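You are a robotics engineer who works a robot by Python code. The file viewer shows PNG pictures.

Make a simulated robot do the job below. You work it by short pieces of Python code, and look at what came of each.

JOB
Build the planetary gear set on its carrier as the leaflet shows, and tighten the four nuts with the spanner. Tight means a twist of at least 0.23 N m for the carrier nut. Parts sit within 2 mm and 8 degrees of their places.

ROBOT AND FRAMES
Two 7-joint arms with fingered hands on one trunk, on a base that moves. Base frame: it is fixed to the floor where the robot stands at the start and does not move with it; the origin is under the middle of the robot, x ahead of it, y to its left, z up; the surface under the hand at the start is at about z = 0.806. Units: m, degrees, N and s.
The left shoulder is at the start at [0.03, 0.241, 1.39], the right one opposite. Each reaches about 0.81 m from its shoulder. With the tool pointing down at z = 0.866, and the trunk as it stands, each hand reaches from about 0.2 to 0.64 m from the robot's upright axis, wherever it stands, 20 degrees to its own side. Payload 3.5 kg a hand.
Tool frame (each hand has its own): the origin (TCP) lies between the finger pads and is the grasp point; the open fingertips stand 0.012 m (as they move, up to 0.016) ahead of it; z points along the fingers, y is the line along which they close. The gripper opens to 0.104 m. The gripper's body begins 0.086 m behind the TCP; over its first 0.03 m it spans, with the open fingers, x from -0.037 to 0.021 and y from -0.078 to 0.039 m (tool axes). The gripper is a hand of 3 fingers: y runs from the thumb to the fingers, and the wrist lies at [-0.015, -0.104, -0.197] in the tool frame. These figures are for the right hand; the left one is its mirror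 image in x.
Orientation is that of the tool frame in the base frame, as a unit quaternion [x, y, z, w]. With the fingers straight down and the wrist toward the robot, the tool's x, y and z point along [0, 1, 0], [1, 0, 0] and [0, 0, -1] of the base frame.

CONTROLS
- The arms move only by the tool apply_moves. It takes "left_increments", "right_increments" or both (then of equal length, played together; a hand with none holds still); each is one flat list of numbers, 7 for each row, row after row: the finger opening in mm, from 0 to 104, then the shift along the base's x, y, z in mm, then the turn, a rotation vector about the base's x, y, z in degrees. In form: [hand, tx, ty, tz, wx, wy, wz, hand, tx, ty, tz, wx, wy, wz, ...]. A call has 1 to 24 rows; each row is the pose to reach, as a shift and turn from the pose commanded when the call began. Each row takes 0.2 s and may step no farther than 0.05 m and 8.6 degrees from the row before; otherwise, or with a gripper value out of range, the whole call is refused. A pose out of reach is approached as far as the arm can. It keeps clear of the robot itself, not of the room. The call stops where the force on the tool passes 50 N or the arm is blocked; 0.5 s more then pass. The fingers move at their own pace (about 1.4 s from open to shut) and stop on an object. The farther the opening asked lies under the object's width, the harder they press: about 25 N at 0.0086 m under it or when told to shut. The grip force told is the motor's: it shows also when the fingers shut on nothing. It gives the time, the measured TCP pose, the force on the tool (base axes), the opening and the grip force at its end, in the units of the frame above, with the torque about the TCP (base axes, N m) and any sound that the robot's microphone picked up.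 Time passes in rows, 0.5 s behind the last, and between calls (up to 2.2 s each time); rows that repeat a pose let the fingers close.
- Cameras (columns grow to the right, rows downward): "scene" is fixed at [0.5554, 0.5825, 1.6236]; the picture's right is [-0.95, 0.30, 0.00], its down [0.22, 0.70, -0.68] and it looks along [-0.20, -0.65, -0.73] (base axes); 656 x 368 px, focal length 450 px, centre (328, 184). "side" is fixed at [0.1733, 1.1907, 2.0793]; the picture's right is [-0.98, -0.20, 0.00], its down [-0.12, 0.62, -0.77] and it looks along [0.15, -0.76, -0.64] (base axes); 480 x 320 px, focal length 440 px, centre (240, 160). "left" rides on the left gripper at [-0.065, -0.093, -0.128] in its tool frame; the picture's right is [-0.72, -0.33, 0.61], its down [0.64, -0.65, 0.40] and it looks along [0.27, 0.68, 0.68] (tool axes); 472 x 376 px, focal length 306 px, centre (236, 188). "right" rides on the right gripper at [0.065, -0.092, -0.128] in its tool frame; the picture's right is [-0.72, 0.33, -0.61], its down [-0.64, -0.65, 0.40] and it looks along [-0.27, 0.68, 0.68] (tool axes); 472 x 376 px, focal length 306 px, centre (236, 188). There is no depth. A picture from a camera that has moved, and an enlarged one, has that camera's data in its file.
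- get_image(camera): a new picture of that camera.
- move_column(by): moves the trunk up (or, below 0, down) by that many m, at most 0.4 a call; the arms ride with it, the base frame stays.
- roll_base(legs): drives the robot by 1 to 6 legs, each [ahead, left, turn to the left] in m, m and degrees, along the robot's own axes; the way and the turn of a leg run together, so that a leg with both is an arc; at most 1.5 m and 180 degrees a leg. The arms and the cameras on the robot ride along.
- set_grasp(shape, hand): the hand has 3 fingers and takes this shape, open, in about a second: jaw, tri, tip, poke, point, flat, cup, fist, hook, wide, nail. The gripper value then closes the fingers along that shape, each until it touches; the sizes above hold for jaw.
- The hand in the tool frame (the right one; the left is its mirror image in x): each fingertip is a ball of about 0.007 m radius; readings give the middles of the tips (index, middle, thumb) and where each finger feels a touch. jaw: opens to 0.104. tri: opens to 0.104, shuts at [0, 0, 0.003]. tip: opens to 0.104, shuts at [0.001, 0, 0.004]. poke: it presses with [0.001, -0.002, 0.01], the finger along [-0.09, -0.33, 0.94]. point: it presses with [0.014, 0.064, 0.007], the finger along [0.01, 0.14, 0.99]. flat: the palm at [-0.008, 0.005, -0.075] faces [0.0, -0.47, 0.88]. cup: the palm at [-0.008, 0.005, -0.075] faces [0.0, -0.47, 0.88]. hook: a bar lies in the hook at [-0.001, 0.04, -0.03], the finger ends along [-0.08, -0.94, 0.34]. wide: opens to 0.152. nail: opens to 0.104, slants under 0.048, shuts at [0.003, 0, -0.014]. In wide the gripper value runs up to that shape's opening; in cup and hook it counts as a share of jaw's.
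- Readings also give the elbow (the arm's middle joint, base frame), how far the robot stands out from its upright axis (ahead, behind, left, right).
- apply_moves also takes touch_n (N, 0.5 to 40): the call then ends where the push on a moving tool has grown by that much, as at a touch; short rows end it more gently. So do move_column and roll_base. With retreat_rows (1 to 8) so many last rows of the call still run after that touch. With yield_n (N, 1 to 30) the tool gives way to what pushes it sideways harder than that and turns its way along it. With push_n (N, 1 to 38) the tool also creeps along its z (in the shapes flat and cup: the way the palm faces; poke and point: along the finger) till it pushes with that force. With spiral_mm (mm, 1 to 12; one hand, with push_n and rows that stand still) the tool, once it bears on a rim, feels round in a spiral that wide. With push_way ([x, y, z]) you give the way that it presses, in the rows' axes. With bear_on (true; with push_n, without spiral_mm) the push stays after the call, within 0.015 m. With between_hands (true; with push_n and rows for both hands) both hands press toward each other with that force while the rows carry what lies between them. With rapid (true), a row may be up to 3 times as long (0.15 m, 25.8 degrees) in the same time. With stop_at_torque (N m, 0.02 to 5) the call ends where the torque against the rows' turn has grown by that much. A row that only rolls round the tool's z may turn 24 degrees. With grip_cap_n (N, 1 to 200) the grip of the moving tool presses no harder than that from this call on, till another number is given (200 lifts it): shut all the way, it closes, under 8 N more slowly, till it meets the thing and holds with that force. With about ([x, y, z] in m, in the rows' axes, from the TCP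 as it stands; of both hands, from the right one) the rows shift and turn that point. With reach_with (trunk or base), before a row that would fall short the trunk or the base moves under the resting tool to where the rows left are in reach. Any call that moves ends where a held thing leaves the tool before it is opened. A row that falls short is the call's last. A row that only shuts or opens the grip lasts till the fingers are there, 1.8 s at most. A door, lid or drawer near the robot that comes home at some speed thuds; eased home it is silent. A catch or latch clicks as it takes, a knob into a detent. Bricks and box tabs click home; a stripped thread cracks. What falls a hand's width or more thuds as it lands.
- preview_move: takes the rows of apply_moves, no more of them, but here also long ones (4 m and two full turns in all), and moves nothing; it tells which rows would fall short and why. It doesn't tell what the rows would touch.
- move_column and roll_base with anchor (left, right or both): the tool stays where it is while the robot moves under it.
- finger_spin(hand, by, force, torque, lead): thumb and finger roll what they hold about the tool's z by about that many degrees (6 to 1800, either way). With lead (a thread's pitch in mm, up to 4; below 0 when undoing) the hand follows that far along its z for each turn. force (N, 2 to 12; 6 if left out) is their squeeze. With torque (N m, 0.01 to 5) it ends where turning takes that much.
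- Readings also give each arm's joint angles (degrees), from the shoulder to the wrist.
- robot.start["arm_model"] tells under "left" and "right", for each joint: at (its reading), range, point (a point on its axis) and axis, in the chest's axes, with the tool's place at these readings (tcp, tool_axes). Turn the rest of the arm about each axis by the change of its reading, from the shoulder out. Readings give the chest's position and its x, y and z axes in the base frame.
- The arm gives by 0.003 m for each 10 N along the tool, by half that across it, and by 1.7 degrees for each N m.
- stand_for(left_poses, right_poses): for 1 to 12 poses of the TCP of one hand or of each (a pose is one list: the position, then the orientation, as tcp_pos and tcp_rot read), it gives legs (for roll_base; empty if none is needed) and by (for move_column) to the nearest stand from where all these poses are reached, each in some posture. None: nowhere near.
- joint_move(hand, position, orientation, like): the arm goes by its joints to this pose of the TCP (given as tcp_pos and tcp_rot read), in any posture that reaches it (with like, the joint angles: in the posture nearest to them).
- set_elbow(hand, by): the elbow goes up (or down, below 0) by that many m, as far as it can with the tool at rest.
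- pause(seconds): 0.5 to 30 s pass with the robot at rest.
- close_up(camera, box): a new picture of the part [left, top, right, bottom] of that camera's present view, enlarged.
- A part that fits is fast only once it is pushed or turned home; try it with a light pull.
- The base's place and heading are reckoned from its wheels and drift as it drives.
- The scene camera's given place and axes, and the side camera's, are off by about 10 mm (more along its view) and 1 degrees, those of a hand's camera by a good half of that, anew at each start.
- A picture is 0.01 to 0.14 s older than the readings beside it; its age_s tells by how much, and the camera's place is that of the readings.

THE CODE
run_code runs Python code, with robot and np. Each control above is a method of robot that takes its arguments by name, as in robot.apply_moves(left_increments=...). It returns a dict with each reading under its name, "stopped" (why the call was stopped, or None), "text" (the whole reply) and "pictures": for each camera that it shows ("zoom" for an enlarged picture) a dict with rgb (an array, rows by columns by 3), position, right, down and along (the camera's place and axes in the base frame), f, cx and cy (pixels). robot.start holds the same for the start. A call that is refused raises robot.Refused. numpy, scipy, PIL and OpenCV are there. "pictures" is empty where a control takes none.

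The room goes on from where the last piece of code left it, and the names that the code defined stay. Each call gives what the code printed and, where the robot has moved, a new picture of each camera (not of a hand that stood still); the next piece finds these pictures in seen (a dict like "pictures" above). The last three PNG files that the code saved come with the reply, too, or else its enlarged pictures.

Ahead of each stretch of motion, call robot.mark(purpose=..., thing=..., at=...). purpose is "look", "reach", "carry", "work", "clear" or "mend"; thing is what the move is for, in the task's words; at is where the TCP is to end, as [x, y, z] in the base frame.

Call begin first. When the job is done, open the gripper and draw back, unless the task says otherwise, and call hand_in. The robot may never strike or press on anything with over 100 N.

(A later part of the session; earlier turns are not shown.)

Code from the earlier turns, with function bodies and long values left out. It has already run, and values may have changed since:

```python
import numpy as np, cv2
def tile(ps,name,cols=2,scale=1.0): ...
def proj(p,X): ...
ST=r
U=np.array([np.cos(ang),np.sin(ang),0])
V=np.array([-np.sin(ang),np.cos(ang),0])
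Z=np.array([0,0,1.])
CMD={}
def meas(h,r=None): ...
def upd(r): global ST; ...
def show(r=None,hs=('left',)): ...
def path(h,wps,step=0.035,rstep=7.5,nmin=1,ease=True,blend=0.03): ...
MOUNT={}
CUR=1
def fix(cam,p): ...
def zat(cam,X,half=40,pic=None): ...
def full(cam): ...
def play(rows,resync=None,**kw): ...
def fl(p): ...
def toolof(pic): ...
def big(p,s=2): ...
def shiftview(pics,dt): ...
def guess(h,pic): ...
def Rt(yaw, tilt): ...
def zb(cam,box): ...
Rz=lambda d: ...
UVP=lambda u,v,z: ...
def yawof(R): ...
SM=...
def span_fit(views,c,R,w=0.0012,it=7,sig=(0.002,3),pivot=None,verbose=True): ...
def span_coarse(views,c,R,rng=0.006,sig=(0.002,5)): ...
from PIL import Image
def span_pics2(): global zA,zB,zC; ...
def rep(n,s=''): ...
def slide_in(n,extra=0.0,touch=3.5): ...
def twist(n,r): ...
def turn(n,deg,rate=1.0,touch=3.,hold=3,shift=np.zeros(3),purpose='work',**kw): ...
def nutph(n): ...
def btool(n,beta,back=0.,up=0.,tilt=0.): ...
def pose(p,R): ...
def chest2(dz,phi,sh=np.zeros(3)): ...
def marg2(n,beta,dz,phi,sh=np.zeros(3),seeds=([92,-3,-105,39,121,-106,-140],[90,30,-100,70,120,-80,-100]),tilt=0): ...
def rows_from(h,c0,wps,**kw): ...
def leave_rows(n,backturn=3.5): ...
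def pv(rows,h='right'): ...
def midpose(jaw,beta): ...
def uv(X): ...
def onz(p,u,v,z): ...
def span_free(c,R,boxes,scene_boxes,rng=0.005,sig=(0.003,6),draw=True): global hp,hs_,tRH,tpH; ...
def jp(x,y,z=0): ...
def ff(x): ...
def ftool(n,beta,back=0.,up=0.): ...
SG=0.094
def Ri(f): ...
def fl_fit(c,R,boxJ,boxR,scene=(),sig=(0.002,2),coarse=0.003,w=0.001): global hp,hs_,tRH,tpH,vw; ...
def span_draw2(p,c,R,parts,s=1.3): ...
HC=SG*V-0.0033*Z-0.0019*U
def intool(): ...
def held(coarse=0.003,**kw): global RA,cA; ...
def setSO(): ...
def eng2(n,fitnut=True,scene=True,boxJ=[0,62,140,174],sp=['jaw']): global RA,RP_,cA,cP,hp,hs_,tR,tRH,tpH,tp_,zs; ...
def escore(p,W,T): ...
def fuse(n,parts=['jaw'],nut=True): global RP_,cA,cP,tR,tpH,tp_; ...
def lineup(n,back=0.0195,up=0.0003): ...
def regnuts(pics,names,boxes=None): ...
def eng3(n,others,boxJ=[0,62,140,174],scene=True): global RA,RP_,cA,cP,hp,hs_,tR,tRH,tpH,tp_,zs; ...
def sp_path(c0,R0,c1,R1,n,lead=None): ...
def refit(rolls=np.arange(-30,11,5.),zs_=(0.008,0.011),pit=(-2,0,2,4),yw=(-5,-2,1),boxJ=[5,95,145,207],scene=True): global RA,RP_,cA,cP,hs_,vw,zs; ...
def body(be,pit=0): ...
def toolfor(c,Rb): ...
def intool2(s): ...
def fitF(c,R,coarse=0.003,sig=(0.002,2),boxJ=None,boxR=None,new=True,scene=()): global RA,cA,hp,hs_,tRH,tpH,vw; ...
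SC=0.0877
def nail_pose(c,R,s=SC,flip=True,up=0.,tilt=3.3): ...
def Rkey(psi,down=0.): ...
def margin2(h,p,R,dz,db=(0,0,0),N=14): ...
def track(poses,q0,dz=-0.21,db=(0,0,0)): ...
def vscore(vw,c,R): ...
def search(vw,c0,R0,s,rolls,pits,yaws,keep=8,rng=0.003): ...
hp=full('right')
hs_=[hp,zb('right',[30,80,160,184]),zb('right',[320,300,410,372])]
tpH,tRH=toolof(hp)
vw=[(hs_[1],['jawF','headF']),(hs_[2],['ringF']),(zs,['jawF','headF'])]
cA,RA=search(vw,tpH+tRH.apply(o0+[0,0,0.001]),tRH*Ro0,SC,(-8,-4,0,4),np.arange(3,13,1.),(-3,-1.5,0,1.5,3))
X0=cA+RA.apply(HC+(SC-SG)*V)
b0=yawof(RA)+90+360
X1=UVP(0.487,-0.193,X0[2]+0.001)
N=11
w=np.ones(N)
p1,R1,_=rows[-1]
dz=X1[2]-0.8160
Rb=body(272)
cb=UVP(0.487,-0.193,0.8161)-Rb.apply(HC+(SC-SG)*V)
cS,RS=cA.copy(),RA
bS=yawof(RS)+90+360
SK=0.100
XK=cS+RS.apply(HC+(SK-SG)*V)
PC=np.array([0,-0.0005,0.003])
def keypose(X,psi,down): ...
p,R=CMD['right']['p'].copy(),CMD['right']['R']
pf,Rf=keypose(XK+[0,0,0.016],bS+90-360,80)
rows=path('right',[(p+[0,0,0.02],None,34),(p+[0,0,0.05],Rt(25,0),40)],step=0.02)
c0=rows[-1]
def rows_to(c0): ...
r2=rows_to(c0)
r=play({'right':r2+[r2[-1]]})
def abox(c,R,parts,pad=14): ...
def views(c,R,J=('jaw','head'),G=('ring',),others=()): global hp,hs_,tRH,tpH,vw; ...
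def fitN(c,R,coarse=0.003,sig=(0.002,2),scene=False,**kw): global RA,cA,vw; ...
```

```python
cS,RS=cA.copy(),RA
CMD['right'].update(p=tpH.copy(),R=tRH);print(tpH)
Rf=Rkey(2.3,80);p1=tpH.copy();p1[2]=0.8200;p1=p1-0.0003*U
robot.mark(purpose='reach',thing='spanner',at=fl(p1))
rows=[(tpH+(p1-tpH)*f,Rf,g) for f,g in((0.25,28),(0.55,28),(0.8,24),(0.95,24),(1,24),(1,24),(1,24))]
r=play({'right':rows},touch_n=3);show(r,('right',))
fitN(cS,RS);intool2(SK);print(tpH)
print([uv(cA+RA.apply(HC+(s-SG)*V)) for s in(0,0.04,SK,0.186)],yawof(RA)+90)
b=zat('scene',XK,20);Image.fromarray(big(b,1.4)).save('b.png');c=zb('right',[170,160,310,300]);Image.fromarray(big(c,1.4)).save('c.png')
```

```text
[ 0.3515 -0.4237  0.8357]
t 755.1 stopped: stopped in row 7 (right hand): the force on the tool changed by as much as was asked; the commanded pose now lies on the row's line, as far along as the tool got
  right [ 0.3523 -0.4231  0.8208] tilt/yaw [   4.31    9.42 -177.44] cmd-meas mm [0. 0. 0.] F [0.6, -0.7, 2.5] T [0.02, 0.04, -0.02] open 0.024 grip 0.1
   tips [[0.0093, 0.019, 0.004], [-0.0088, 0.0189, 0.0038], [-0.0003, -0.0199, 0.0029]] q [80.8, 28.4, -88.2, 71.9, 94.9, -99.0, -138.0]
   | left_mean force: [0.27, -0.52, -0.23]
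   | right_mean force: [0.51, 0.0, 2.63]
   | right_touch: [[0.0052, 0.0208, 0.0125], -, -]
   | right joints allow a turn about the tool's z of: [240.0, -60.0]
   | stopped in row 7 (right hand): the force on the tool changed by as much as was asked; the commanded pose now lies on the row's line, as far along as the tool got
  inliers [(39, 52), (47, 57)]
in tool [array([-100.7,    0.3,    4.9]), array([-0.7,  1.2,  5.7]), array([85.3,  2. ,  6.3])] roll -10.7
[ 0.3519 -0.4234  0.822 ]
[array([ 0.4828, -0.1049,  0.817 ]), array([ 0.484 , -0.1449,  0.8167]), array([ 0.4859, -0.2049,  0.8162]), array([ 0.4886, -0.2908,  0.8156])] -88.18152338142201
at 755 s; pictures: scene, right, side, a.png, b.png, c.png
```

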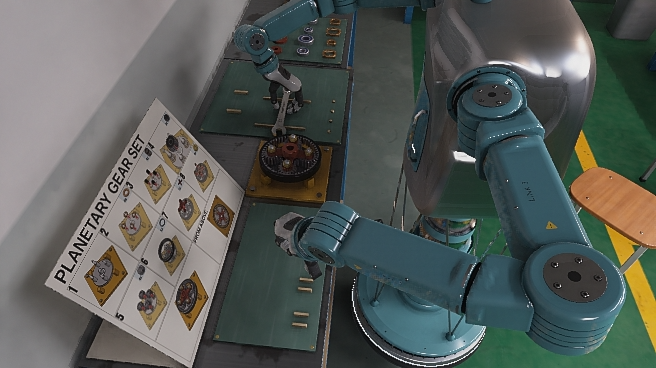

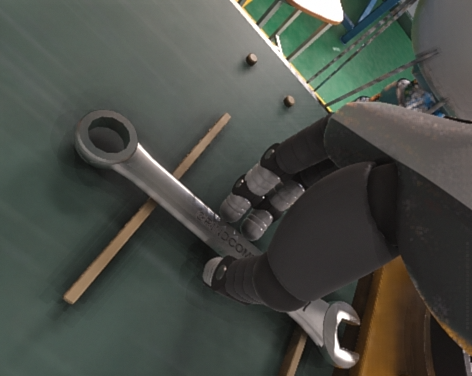

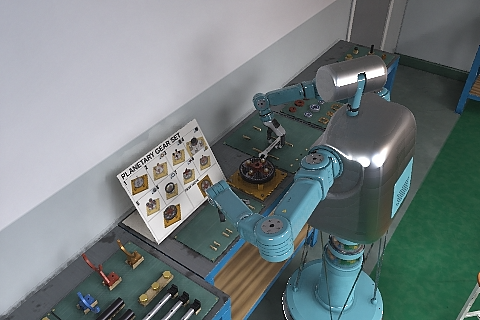

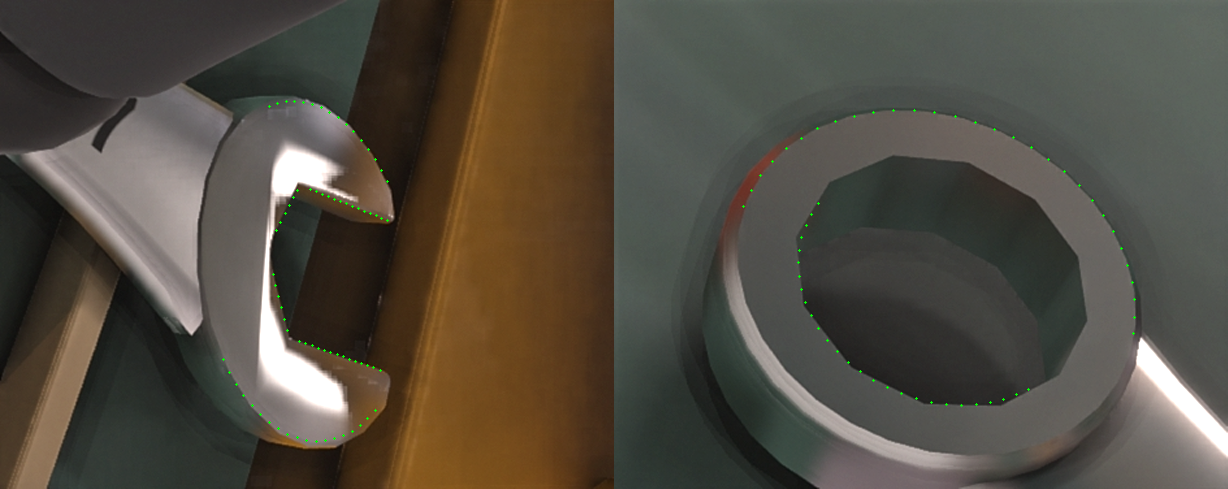

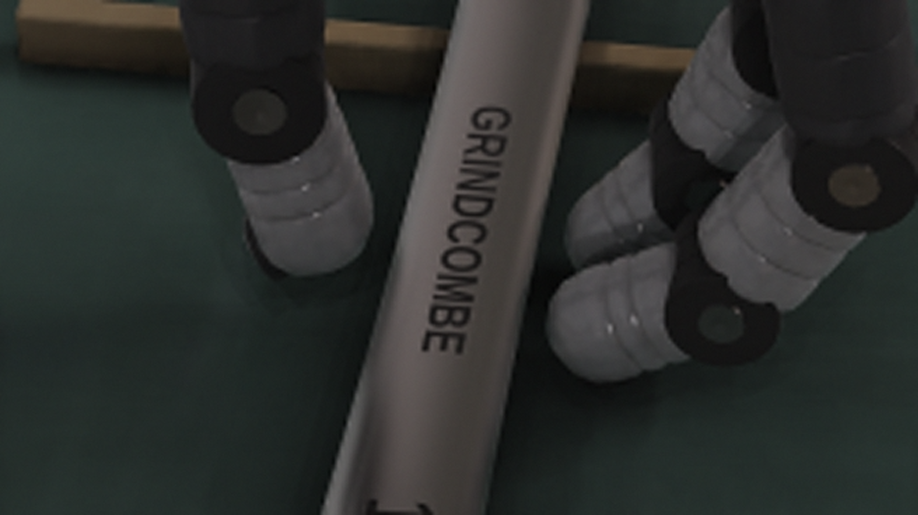

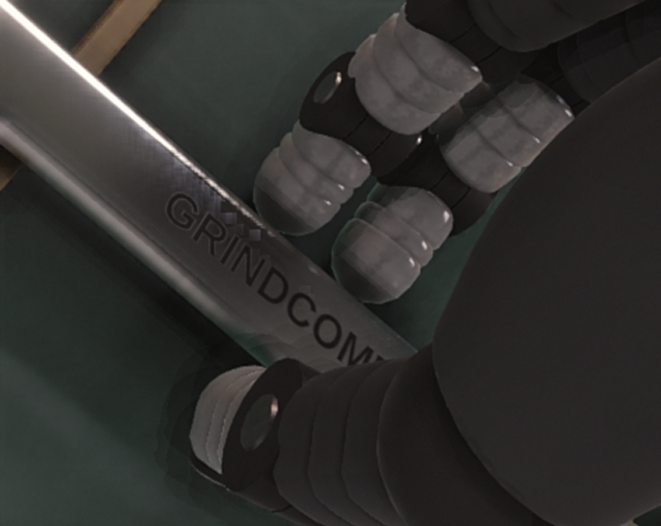

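```python
cS,RS=cA.copy(),RA
CMD['right'].update(p=tpH.copy(),R=tRH)
p1=tpH-[0,0,0.0007]-0.0006*U
robot.mark(purpose='work',thing='spanner (tip it up into the key grip)',at=fl(p1))
r=play({'right':[(p1,tRH,20),(p1,tRH,16),(p1,tRH,12.5),(p1,tRH,12.5),(p1,tRH,12.5)]});show(r,('right',))
b=zat('scene',XK+0.04*V,40);Image.fromarray(big(b,1.4)).save('b.png');c=zb('right',[170,160,310,300]);Image.fromarray(big(c,1.4)).save('c.png')
```

```text
t 756.8 stopped: None
  right [ 0.3505 -0.4211  0.8216] tilt/yaw [   4.31    9.42 -177.44] cmd-meas mm [ 0.8 -2.1 -0.3] F [-1.0, 0.0, 4.3] T [0.01, -0.05, 0.01] open 0.0175 grip 14.4
   tips [[0.008, 0.0151, 0.0028], [-0.0089, 0.0135, 0.0034], [0.0005, -0.0118, 0.0025]] q [80.7, 28.6, -88.2, 72.4, 94.8, -98.9, -137.8]
   | left_mean force: [-0.02, 0.2, 0.12]
   | right_mean force: [-0.03, -0.08, 4.13]
   | right_touch: [[0.0082, 0.0099, 0.003], [-0.009, 0.0102, 0.003], [-0.0004, -0.0081, 0.0045]]
   | right joints allow a turn about the tool's z of: [240.0, -60.0]
at 757 s; pictures: scene, right, side, b.png, c.png
```

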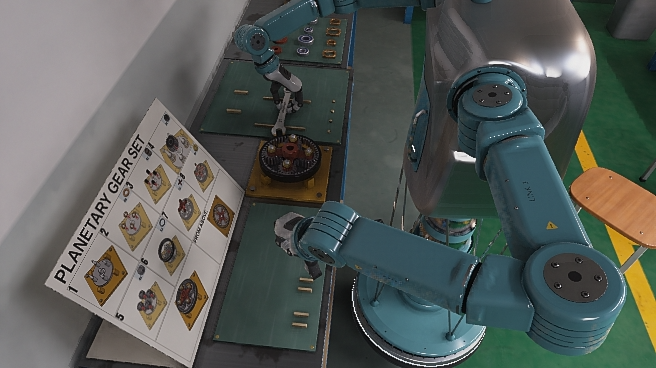

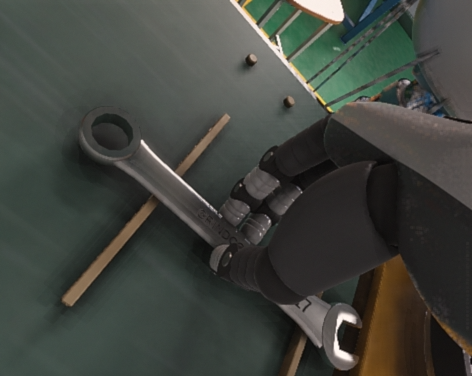

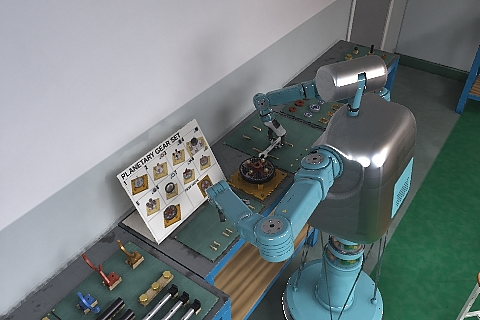

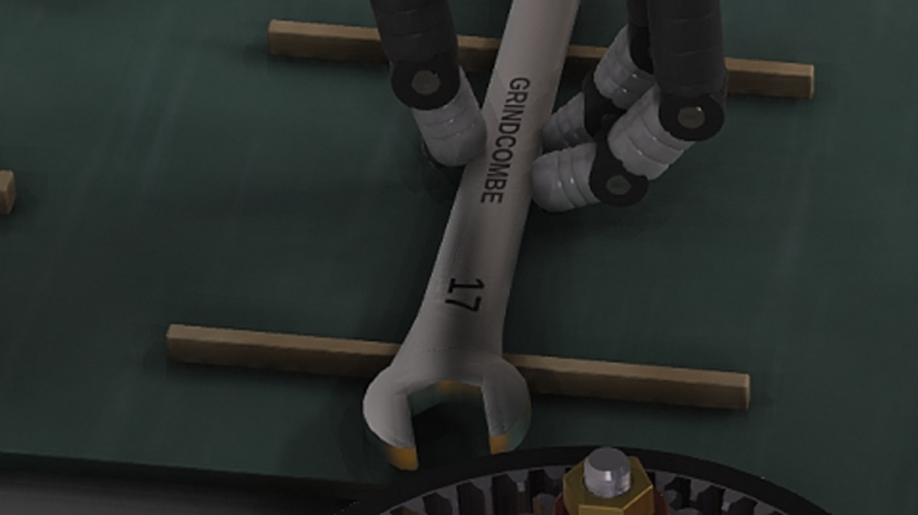

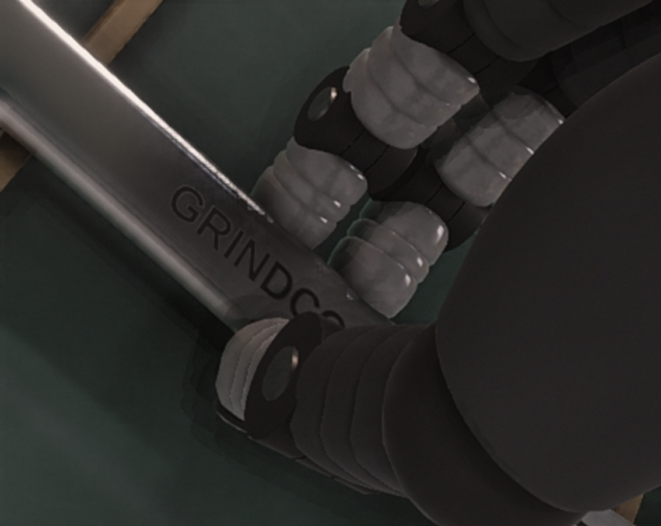

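```python
fitN(cS,RS,sig=(0.002,5),scene=True);intool2(SK);print(tpH)
def wroll(): return np.degrees(np.arcsin(RA.apply(U)[2]))
print([uv(cA+RA.apply(HC+(s-SG)*V)) for s in(0,0.04,SK,0.186)],yawof(RA)+90,'world roll',wroll())
```

```text
inliers [(26, 35), (44, 55)]
in tool [array([-100.9,   -1.5,    4.8]), array([-1. ,  1.2,  4.6]), array([85. ,  3.5,  4.5])] roll -13.34
[ 0.3502 -0.4228  0.8219]
[array([ 0.4829, -0.1048,  0.8172]), array([ 0.4833, -0.1448,  0.8171]), array([ 0.484 , -0.2048,  0.8171]), array([ 0.485 , -0.2908,  0.817 ])] -89.35295555036231 world roll 3.022064371117954
at 757 s; pictures: a.png
```

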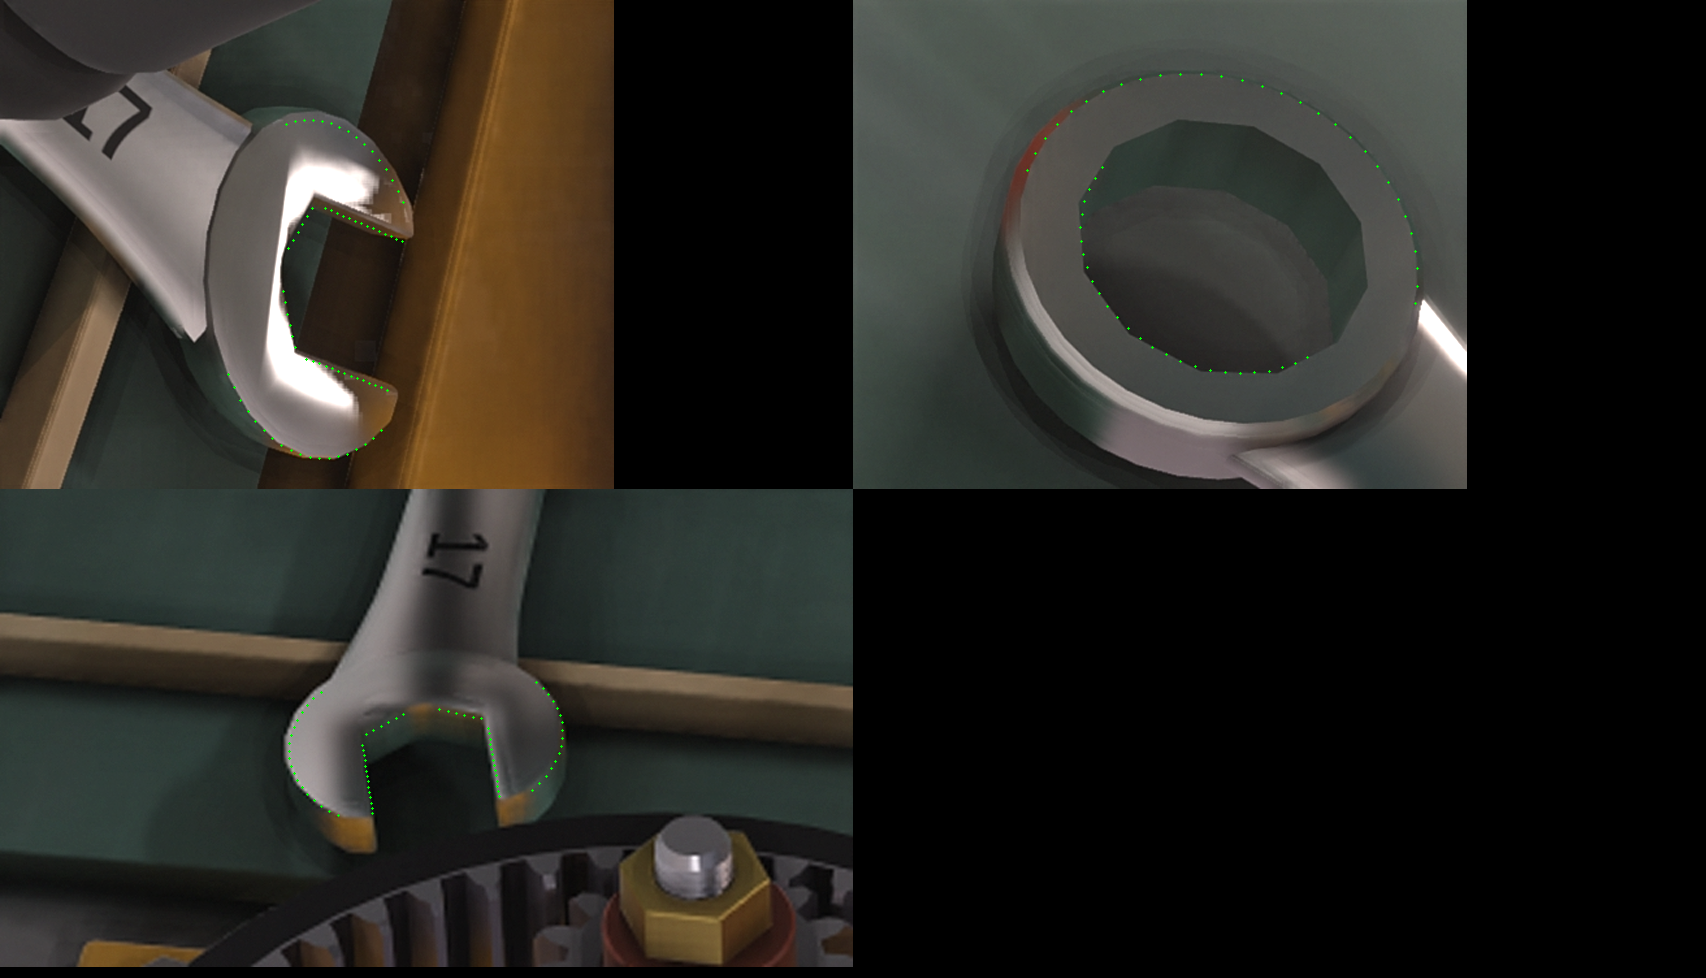

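```python
cS,RS=cA.copy(),RA
p1,R1=CMD['right']['p'].copy(),CMD['right']['R']
r=play({'right':[(p1+[0,0,z],R1,12.5) for z in(0.001,0.002,0.003,0.004,0.004,0.004)]});show(r,('right',))
views(cS,RS);zs=zat('scene',cS+RS.apply(0.005*V),22);vw.append((zs,['jawF','headF']))
Xg=cS+RS.apply(HC+(SK-SG)*V)
cA,RA=search(vw,cS+[0,0,0.002],RS,SK,np.arange(-40,11,5.),(-1,0,1),(-1,0,1));intool2(SK);print(tpH)
print([uv(cA+RA.apply(HC+(s-SG)*V)) for s in(0,0.04,SK,0.186)],yawof(RA)+90,'world roll',wroll())
tile([span_draw2(z,cA,RA,pp,1.3) for z,pp in vw],'a.png',cols=2)
b=zat('scene',XK+0.04*V,40);Image.fromarray(big(b,1.4)).save('b.png');c=zb('right',[170,160,310,300]);Image.fromarray(big(c,1.4)).save('c.png')
```

```text
t 758.5 stopped: None
  right [ 0.3513 -0.4223  0.8245] tilt/yaw [   4.31    9.41 -177.34] cmd-meas mm [ 0.  -0.9  0.8] F [-1.1, 0.3, 3.1] T [-0.01, -0.01, 0.02] open 0.0147 grip 7.2
   tips [[0.0079, 0.0136, 0.0032], [-0.0087, 0.0123, 0.0029], [0.0018, -0.0088, 0.0004]] q [81.0, 28.7, -88.0, 72.7, 95.0, -99.3, -137.6]
   | left_mean force: [0.15, -0.11, 0.15]
   | right_mean force: [-1.14, 0.17, 3.48]
   | right_touch: [[0.007, 0.008, 0.0033], [-0.0092, 0.0072, 0.0034], [0.0001, -0.0051, 0.0066]]
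   | right joints allow a turn about the tool's z of: [240.0, -60.0]
score 8.59
in tool [array([-100.8,   -3.9,    5.3]), array([-0.9, -1.4,  6.6]), array([85.1,  0.8,  7.7])] roll -29.58
[ 0.3502 -0.4233  0.8253]
[array([ 0.4852, -0.1053,  0.8205]), array([ 0.4859, -0.1452,  0.82  ]), array([ 0.487 , -0.2052,  0.8191]), array([ 0.4886, -0.2912,  0.8179])] -88.66524791916211 world roll 19.28979402273962
at 759 s; pictures: scene, right, side, a.png, b.png, c.png
```

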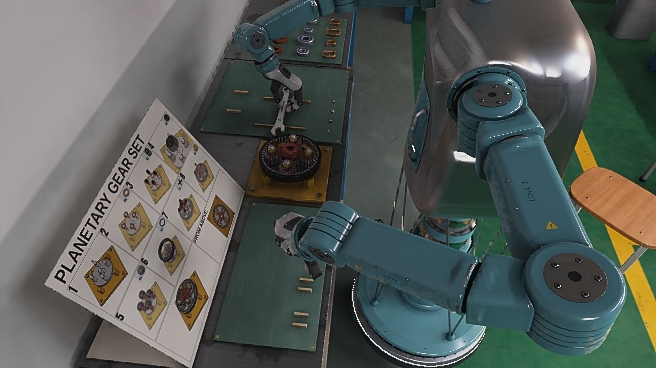

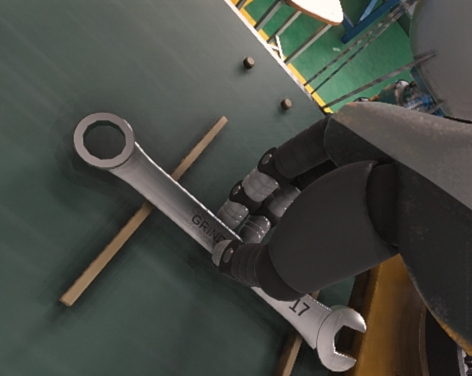

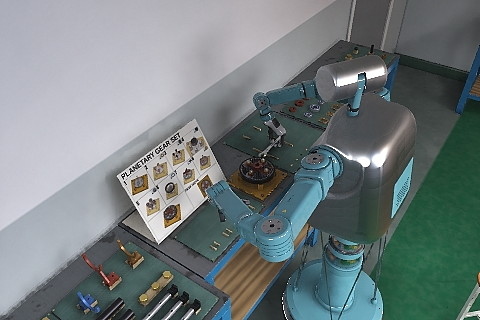

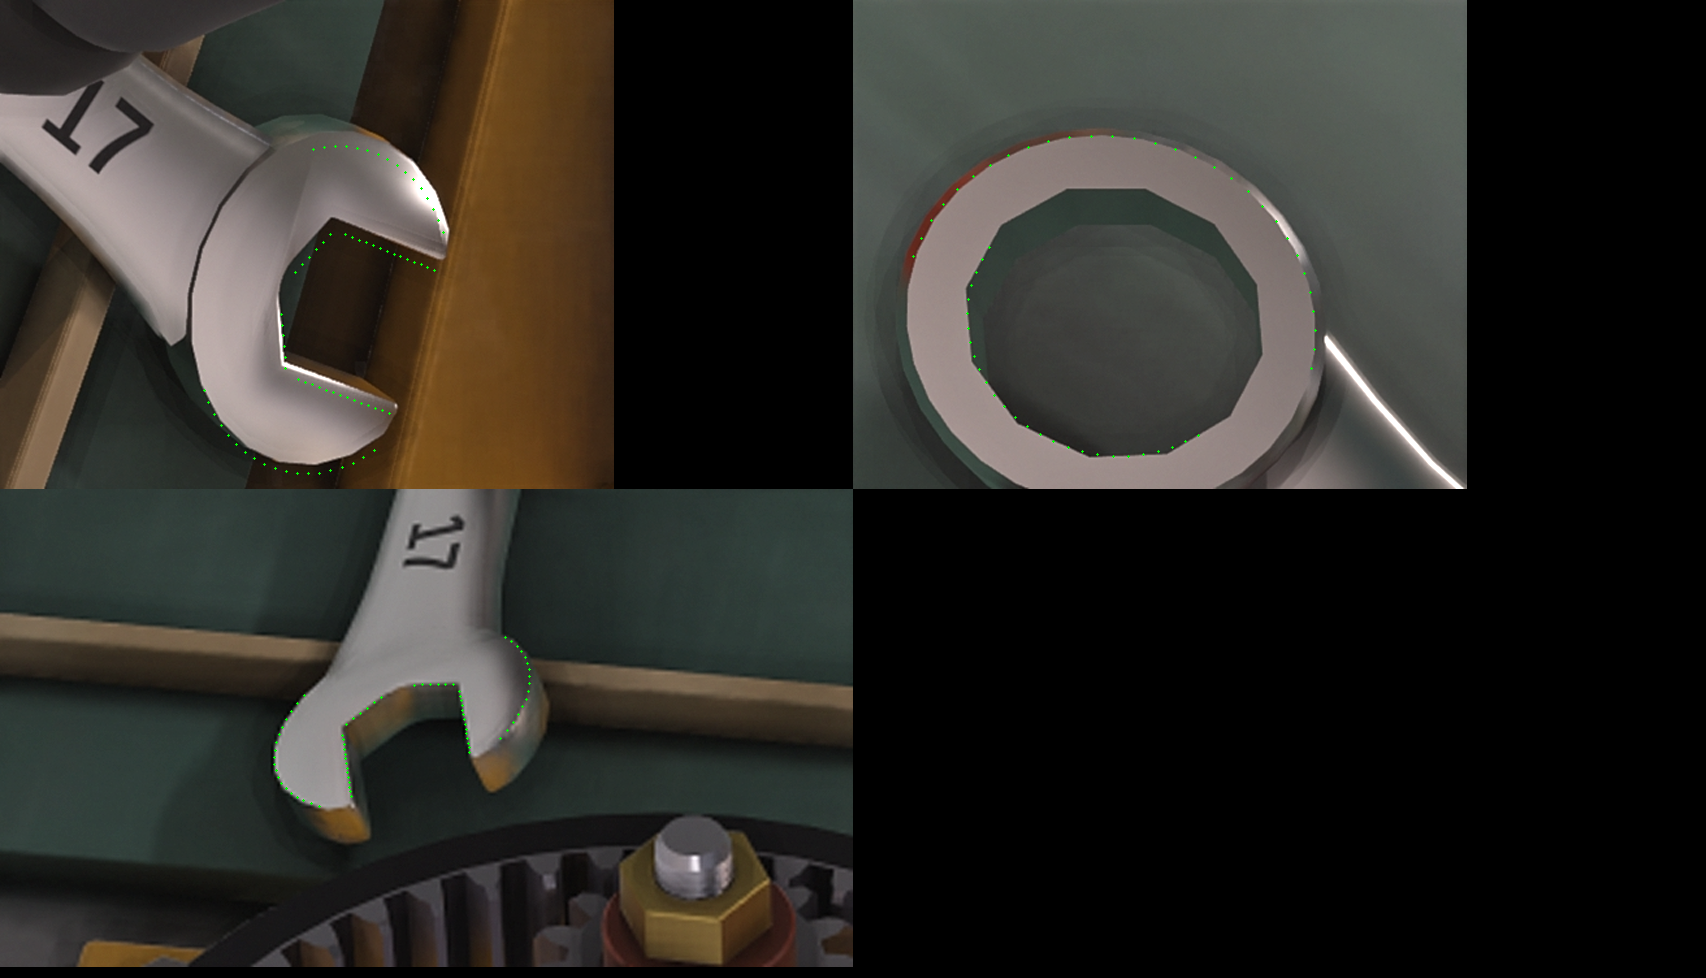

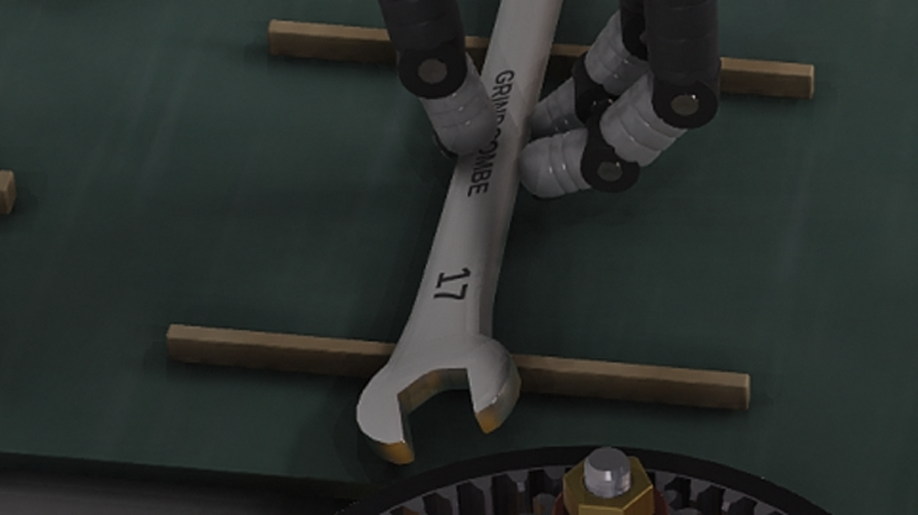

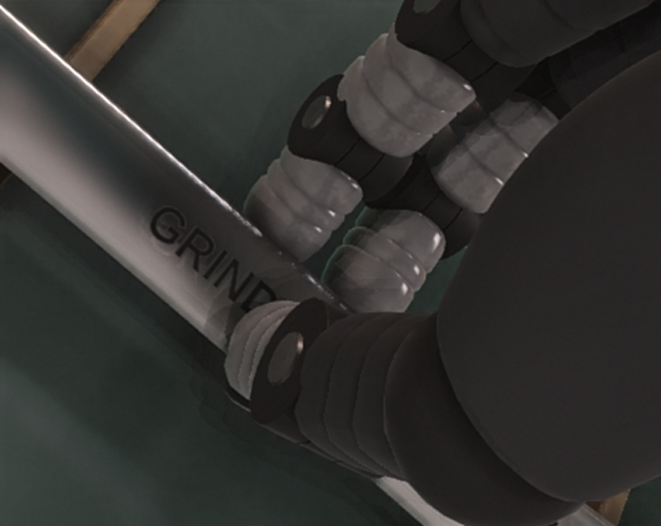

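```python
def look_flip(dz,rolls):
    global cA,RA,vw
    c0,R0=cA+[0,0,dz],RA
    views(c0,R0);zs=zat('scene',c0+R0.apply(0.005*V),22);vw.append((zs,['jawF','headF']))
    cA,RA=search(vw,c0,R0,SK,rolls,(-2,0,2),(-1,0,1));intool2(SK);print(tpH)
    print([uv(cA+RA.apply(HC+(s-SG)*V)) for s in(0,0.04,SK,0.186)],'world roll',np.degrees(np.arctan2(RA.apply(U)[2],RA.apply(Z)[2])))
    tile([span_draw2(z,cA,RA,pp,1.3) for z,pp in vw],'a.png',cols=2)
    b=zat('scene',XK+0.04*V,40);Image.fromarray(big(b,1.4)).save('b.png');c=zb('right',[170,160,310,300]);Image.fromarray(big(c,1.4)).save('c.png')
p1,R1=CMD['right']['p'].copy(),CMD['right']['R']
r=play({'right':[(p1+[0,0,z],R1,g) for z,g in((0.001,9),(0.002,9),(0.003,9),(0.003,9),(0.003,9))]});show(r,('right',))
look_flip(0.002,np.arange(-50,11,5.))
```

```text
t 760.0 stopped: None
  right [ 0.3518 -0.4223  0.8261] tilt/yaw [   4.31    9.42 -177.44] cmd-meas mm [-0.5 -0.9  2.2] F [-1.0, -0.2, 0.7] T [0.01, -0.01, 0.01] open 0.011 grip 5.2
   tips [[0.0088, 0.0121, 0.0039], [-0.0076, 0.0118, 0.0042], [0.0011, -0.0083, 0.0018]] q [81.1, 28.8, -87.8, 72.9, 95.1, -99.5, -137.4]
   | left_mean force: [-0.13, -0.24, 0.05]
   | right_mean force: [-0.49, 0.34, 0.54]
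   | right_touch: [[0.0088, 0.0062, 0.0048], [-0.0082, 0.0061, 0.0048], [-0.0005, -0.0043, 0.0075]]
   | right joints allow a turn about the tool's z of: [240.0, -60.0]
score 9.4
in tool [array([-100.8,   -2.5,    6.1]), array([-0.8, -1.3,  8.3]), array([85.1, -0.3, 10.3])] roll -32.77
[ 0.351  -0.4231  0.8271]
[array([ 0.4849, -0.1048,  0.8213]), array([ 0.4861, -0.1448,  0.8204]), array([ 0.488 , -0.2047,  0.8191]), array([ 0.4907, -0.2907,  0.8173])] world roll 22.456376079644883
at 760 s; pictures: scene, right, side, a.png, b.png, c.png
```

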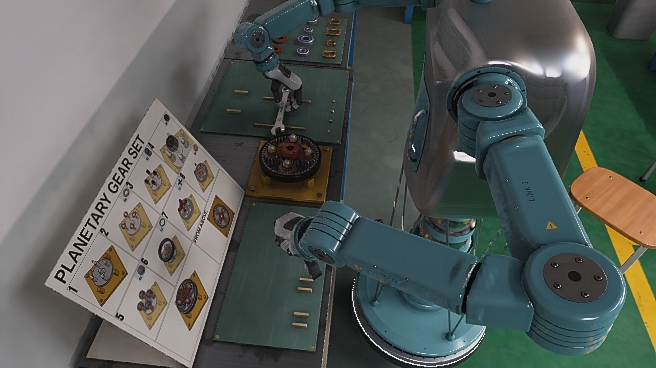

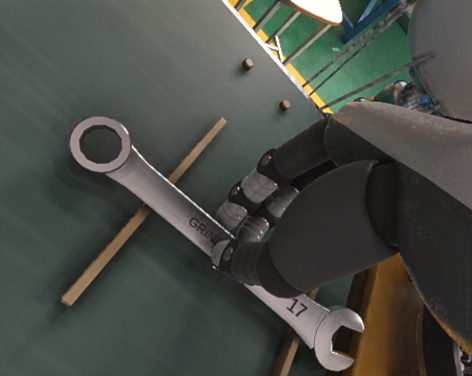

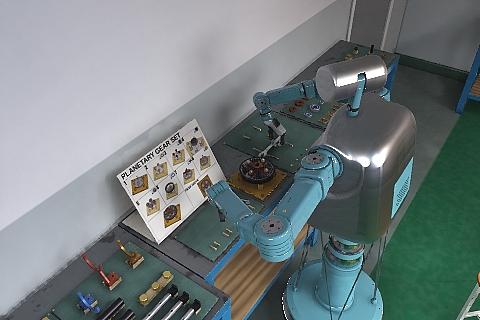

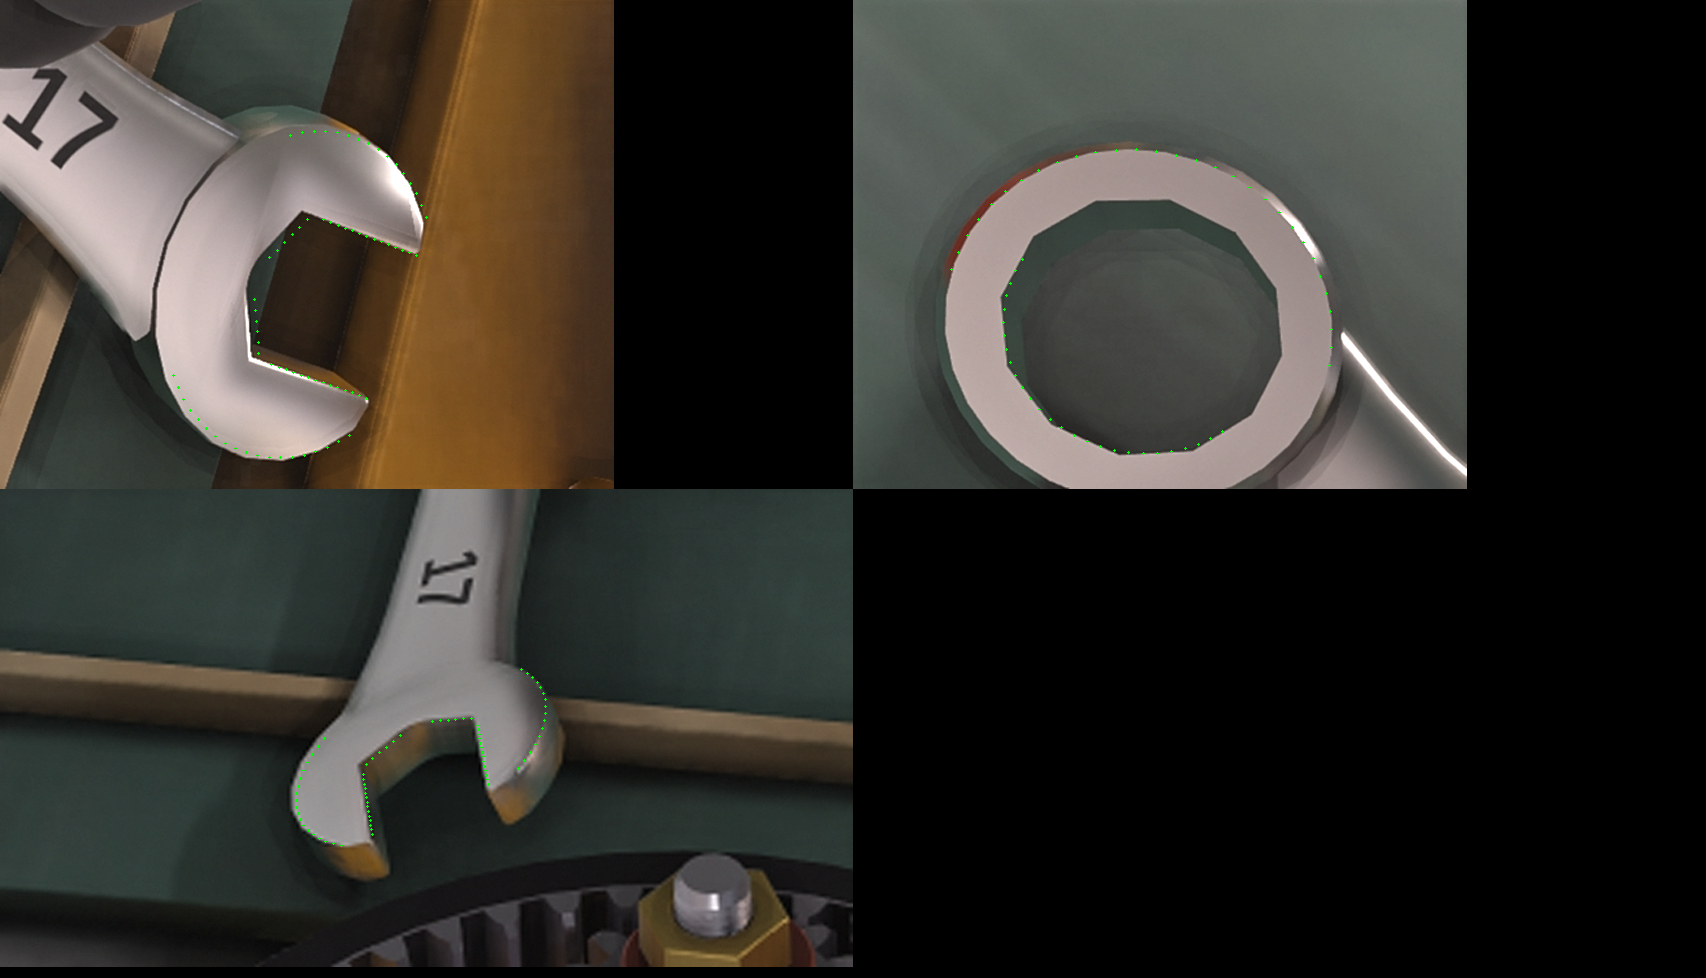

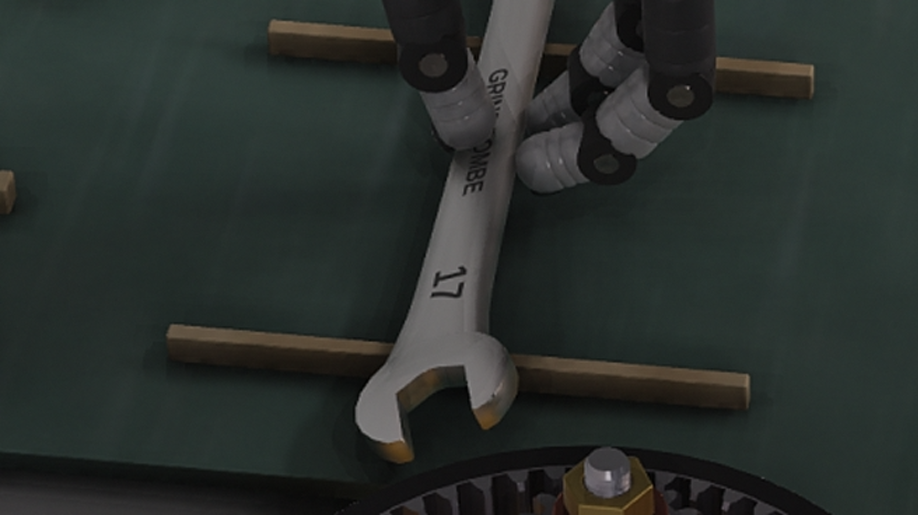

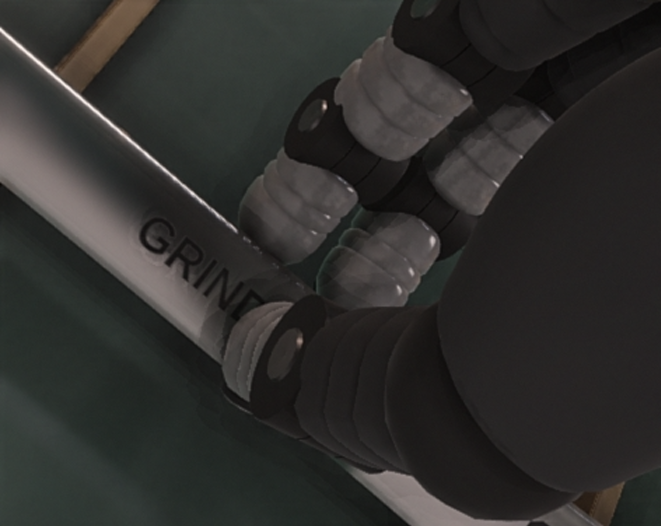

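```python
b0=zb('right',[60,100,160,180])['rgb'].astype(float);j0=zb('right',[290,295,390,375])['rgb'].astype(float)
r=upd(robot.pause(seconds=1.5));show(r,('right',))
b1=zb('right',[60,100,160,180])['rgb'].astype(float);j1=zb('right',[290,295,390,375])['rgb'].astype(float)
tile([np.clip(np.dstack([a.mean(2),b.mean(2),b.mean(2)])*1.4,0,255).astype(np.uint8) for a,b in((b0,b1),(j0,j1))],'a.png',cols=2)
```

```text
t 761.5 stopped: None
  right [ 0.3518 -0.4223  0.8261] tilt/yaw [   4.31    9.42 -177.44] cmd-meas mm [-0.5 -0.9  2.2] F [-0.6, 0.4, 1.6] T [0.0, -0.01, -0.01] open 0.0114 grip 4.8
   tips [[0.0089, 0.0116, 0.003], [-0.0079, 0.0114, 0.0037], [0.0011, -0.0083, 0.0018]] q [81.1, 28.8, -87.8, 72.9, 95.1, -99.5, -137.4]
   | left_mean force: [0.11, -0.06, -0.04]
   | right_mean force: [-0.55, 0.24, 1.02]
   | right_touch: [[0.0083, 0.0056, 0.0052], [-0.0081, 0.006, 0.0041], [-0.0002, -0.0046, 0.0061]]
at 762 s; pictures: scene, side, a.png
```

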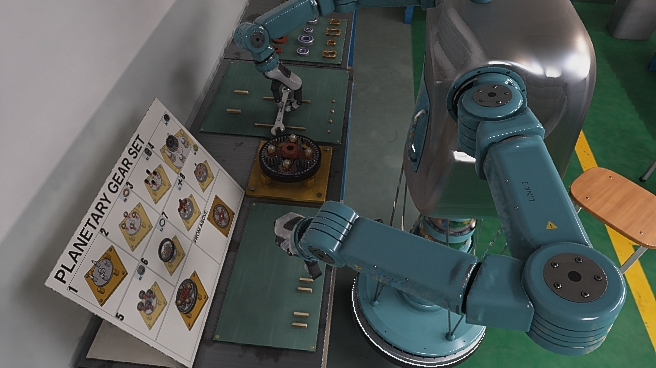

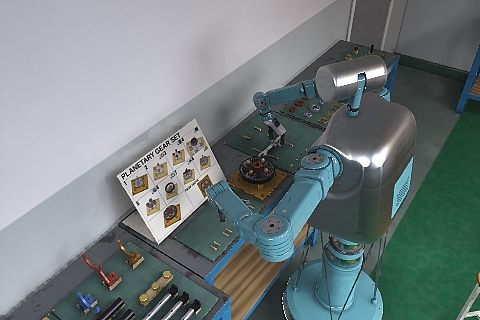

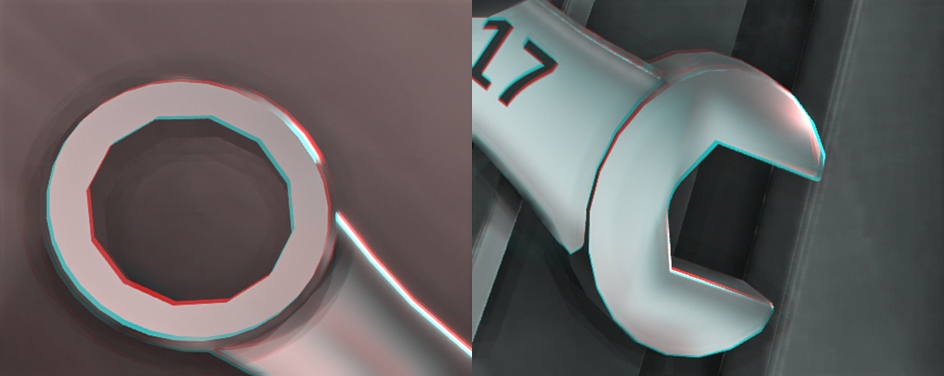

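```python
pm,Rm=meas('right');Xf=pm+Rm.apply([0,0.025,-0.02])
z1=zat('scene',Xf,30);z2=zat('side',Xf,20);z3=zb('right',[200,110,340,240])
ims=[]
for z in(z1,z2,z3):
    im=np.clip(big(z,1.3).astype(float)*1.7,0,255).astype(np.uint8).copy();q=fix(z['cam'],z)
    for xx,col in((-0.0175,(0,255,0)),):
        for y in np.arange(0.01,0.0601,0.01):
            for zz in np.arange(-0.07,0.0101,0.01):
                x=proj(q,tpH+tRH.apply([xx if z['cam']!='right' else 0.0175,y,zz]))[0]*1.3
                cv2.circle(im,(int(x[0]),int(x[1])),2,(255,0,0) if abs(y-0.04)<1e-6 or abs(zz+0.03)<1e-6 else col,-1)
    ims.append(im)
tile(ims,'a.png',cols=2)
```

```text
at 762 s; pictures: a.png
```

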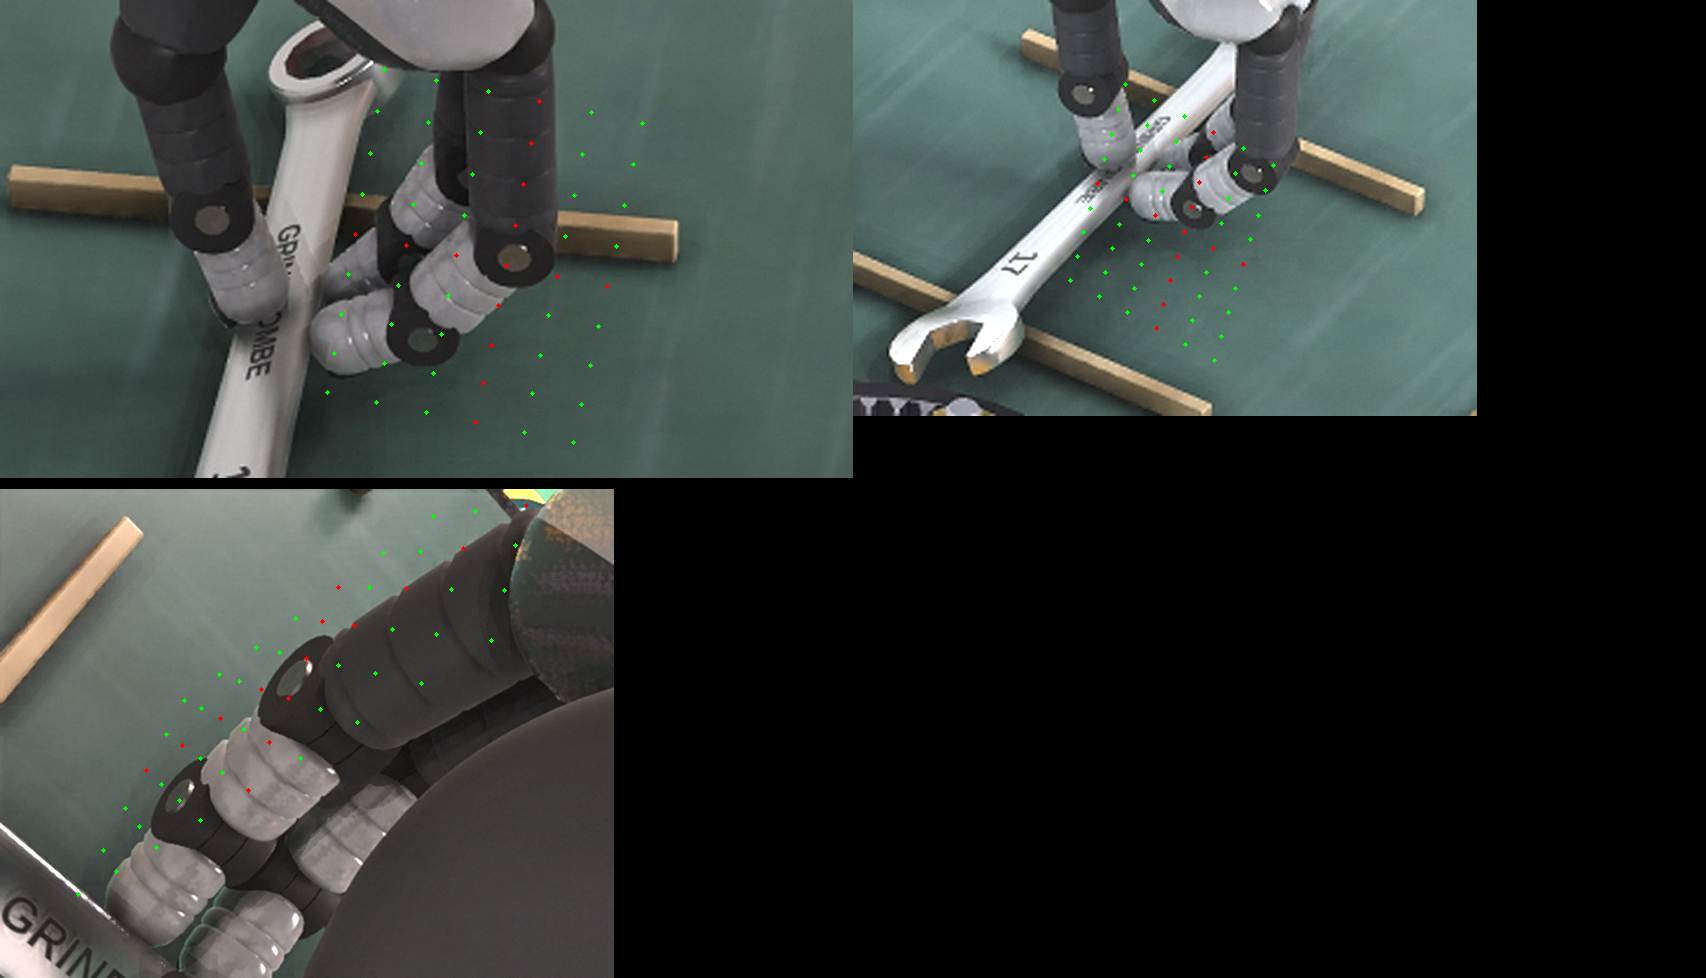

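```python
p1,R1=CMD['right']['p'].copy(),CMD['right']['R']
rows=[]
for f,g in((0.05,4.5),(0.25,4.5),(0.5,4.5),(0.75,4.5),(0.93,4.5),(1,4.5)):
    rows.append((p1+f*(0.0035*Z+0.009*U),Rkey(2.4,80+10*f),g))
print(pv(rows),np.degrees((R1*Rkey(2.4,80).inv()).magnitude()))
robot.mark(purpose='work',thing='spanner (tip it up into the key grip)',at=fl(rows[-1][0]))
r=play({'right':rows});show(r,('right',))
cA=cA+0.005*U
look_flip(0.004,np.arange(-70,21,6.))
```

```text
every row is in reach
right fingertips at the last pose, as now bent (base frame): [[0.345, -0.43, 0.826], [0.351, -0.415, 0.827], [0.367, -0.431, 0.828]] 0.3074777993163562
t 763.0 stopped: stopped in row 6 (right hand): the held thing left the tool; the commanded pose is now the measured one
  right [ 0.3572 -0.4254  0.8286] tilt/yaw [   1.05    2.67 -177.36] cmd-meas mm [0. 0. 0.] F [0.0, -0.4, -0.7] T [-0.02, 0.01, -0.02] open 0.0082 grip 10.7
   tips [[0.0081, 0.0079, 0.0031], [-0.0096, 0.0073, 0.0022], [0.0004, -0.0022, 0.0]] q [81.5, 22.1, -87.8, 58.3, 98.1, -106.4, -144.8]
   | right joints allow a turn about the tool's z of: [290.0, -40.0]
   | stopped in row 6 (right hand): the held thing left the tool; the commanded pose is now the measured one
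score 4.46
in tool [array([-100.3,    0.1,    8.8]), array([-0.3,  0.4, 10.9]), array([85.7,  0.7, 12.6])] roll -23.95
[ 0.3564 -0.4257  0.8296]
[array([ 0.4873, -0.1056,  0.8209]), array([ 0.4889, -0.1456,  0.82  ]), array([ 0.4914, -0.2055,  0.8187]), array([ 0.4949, -0.2914,  0.8168])] world roll 21.00573485277271
at 763 s; pictures: scene, right, side, a.png, b.png, c.png
```

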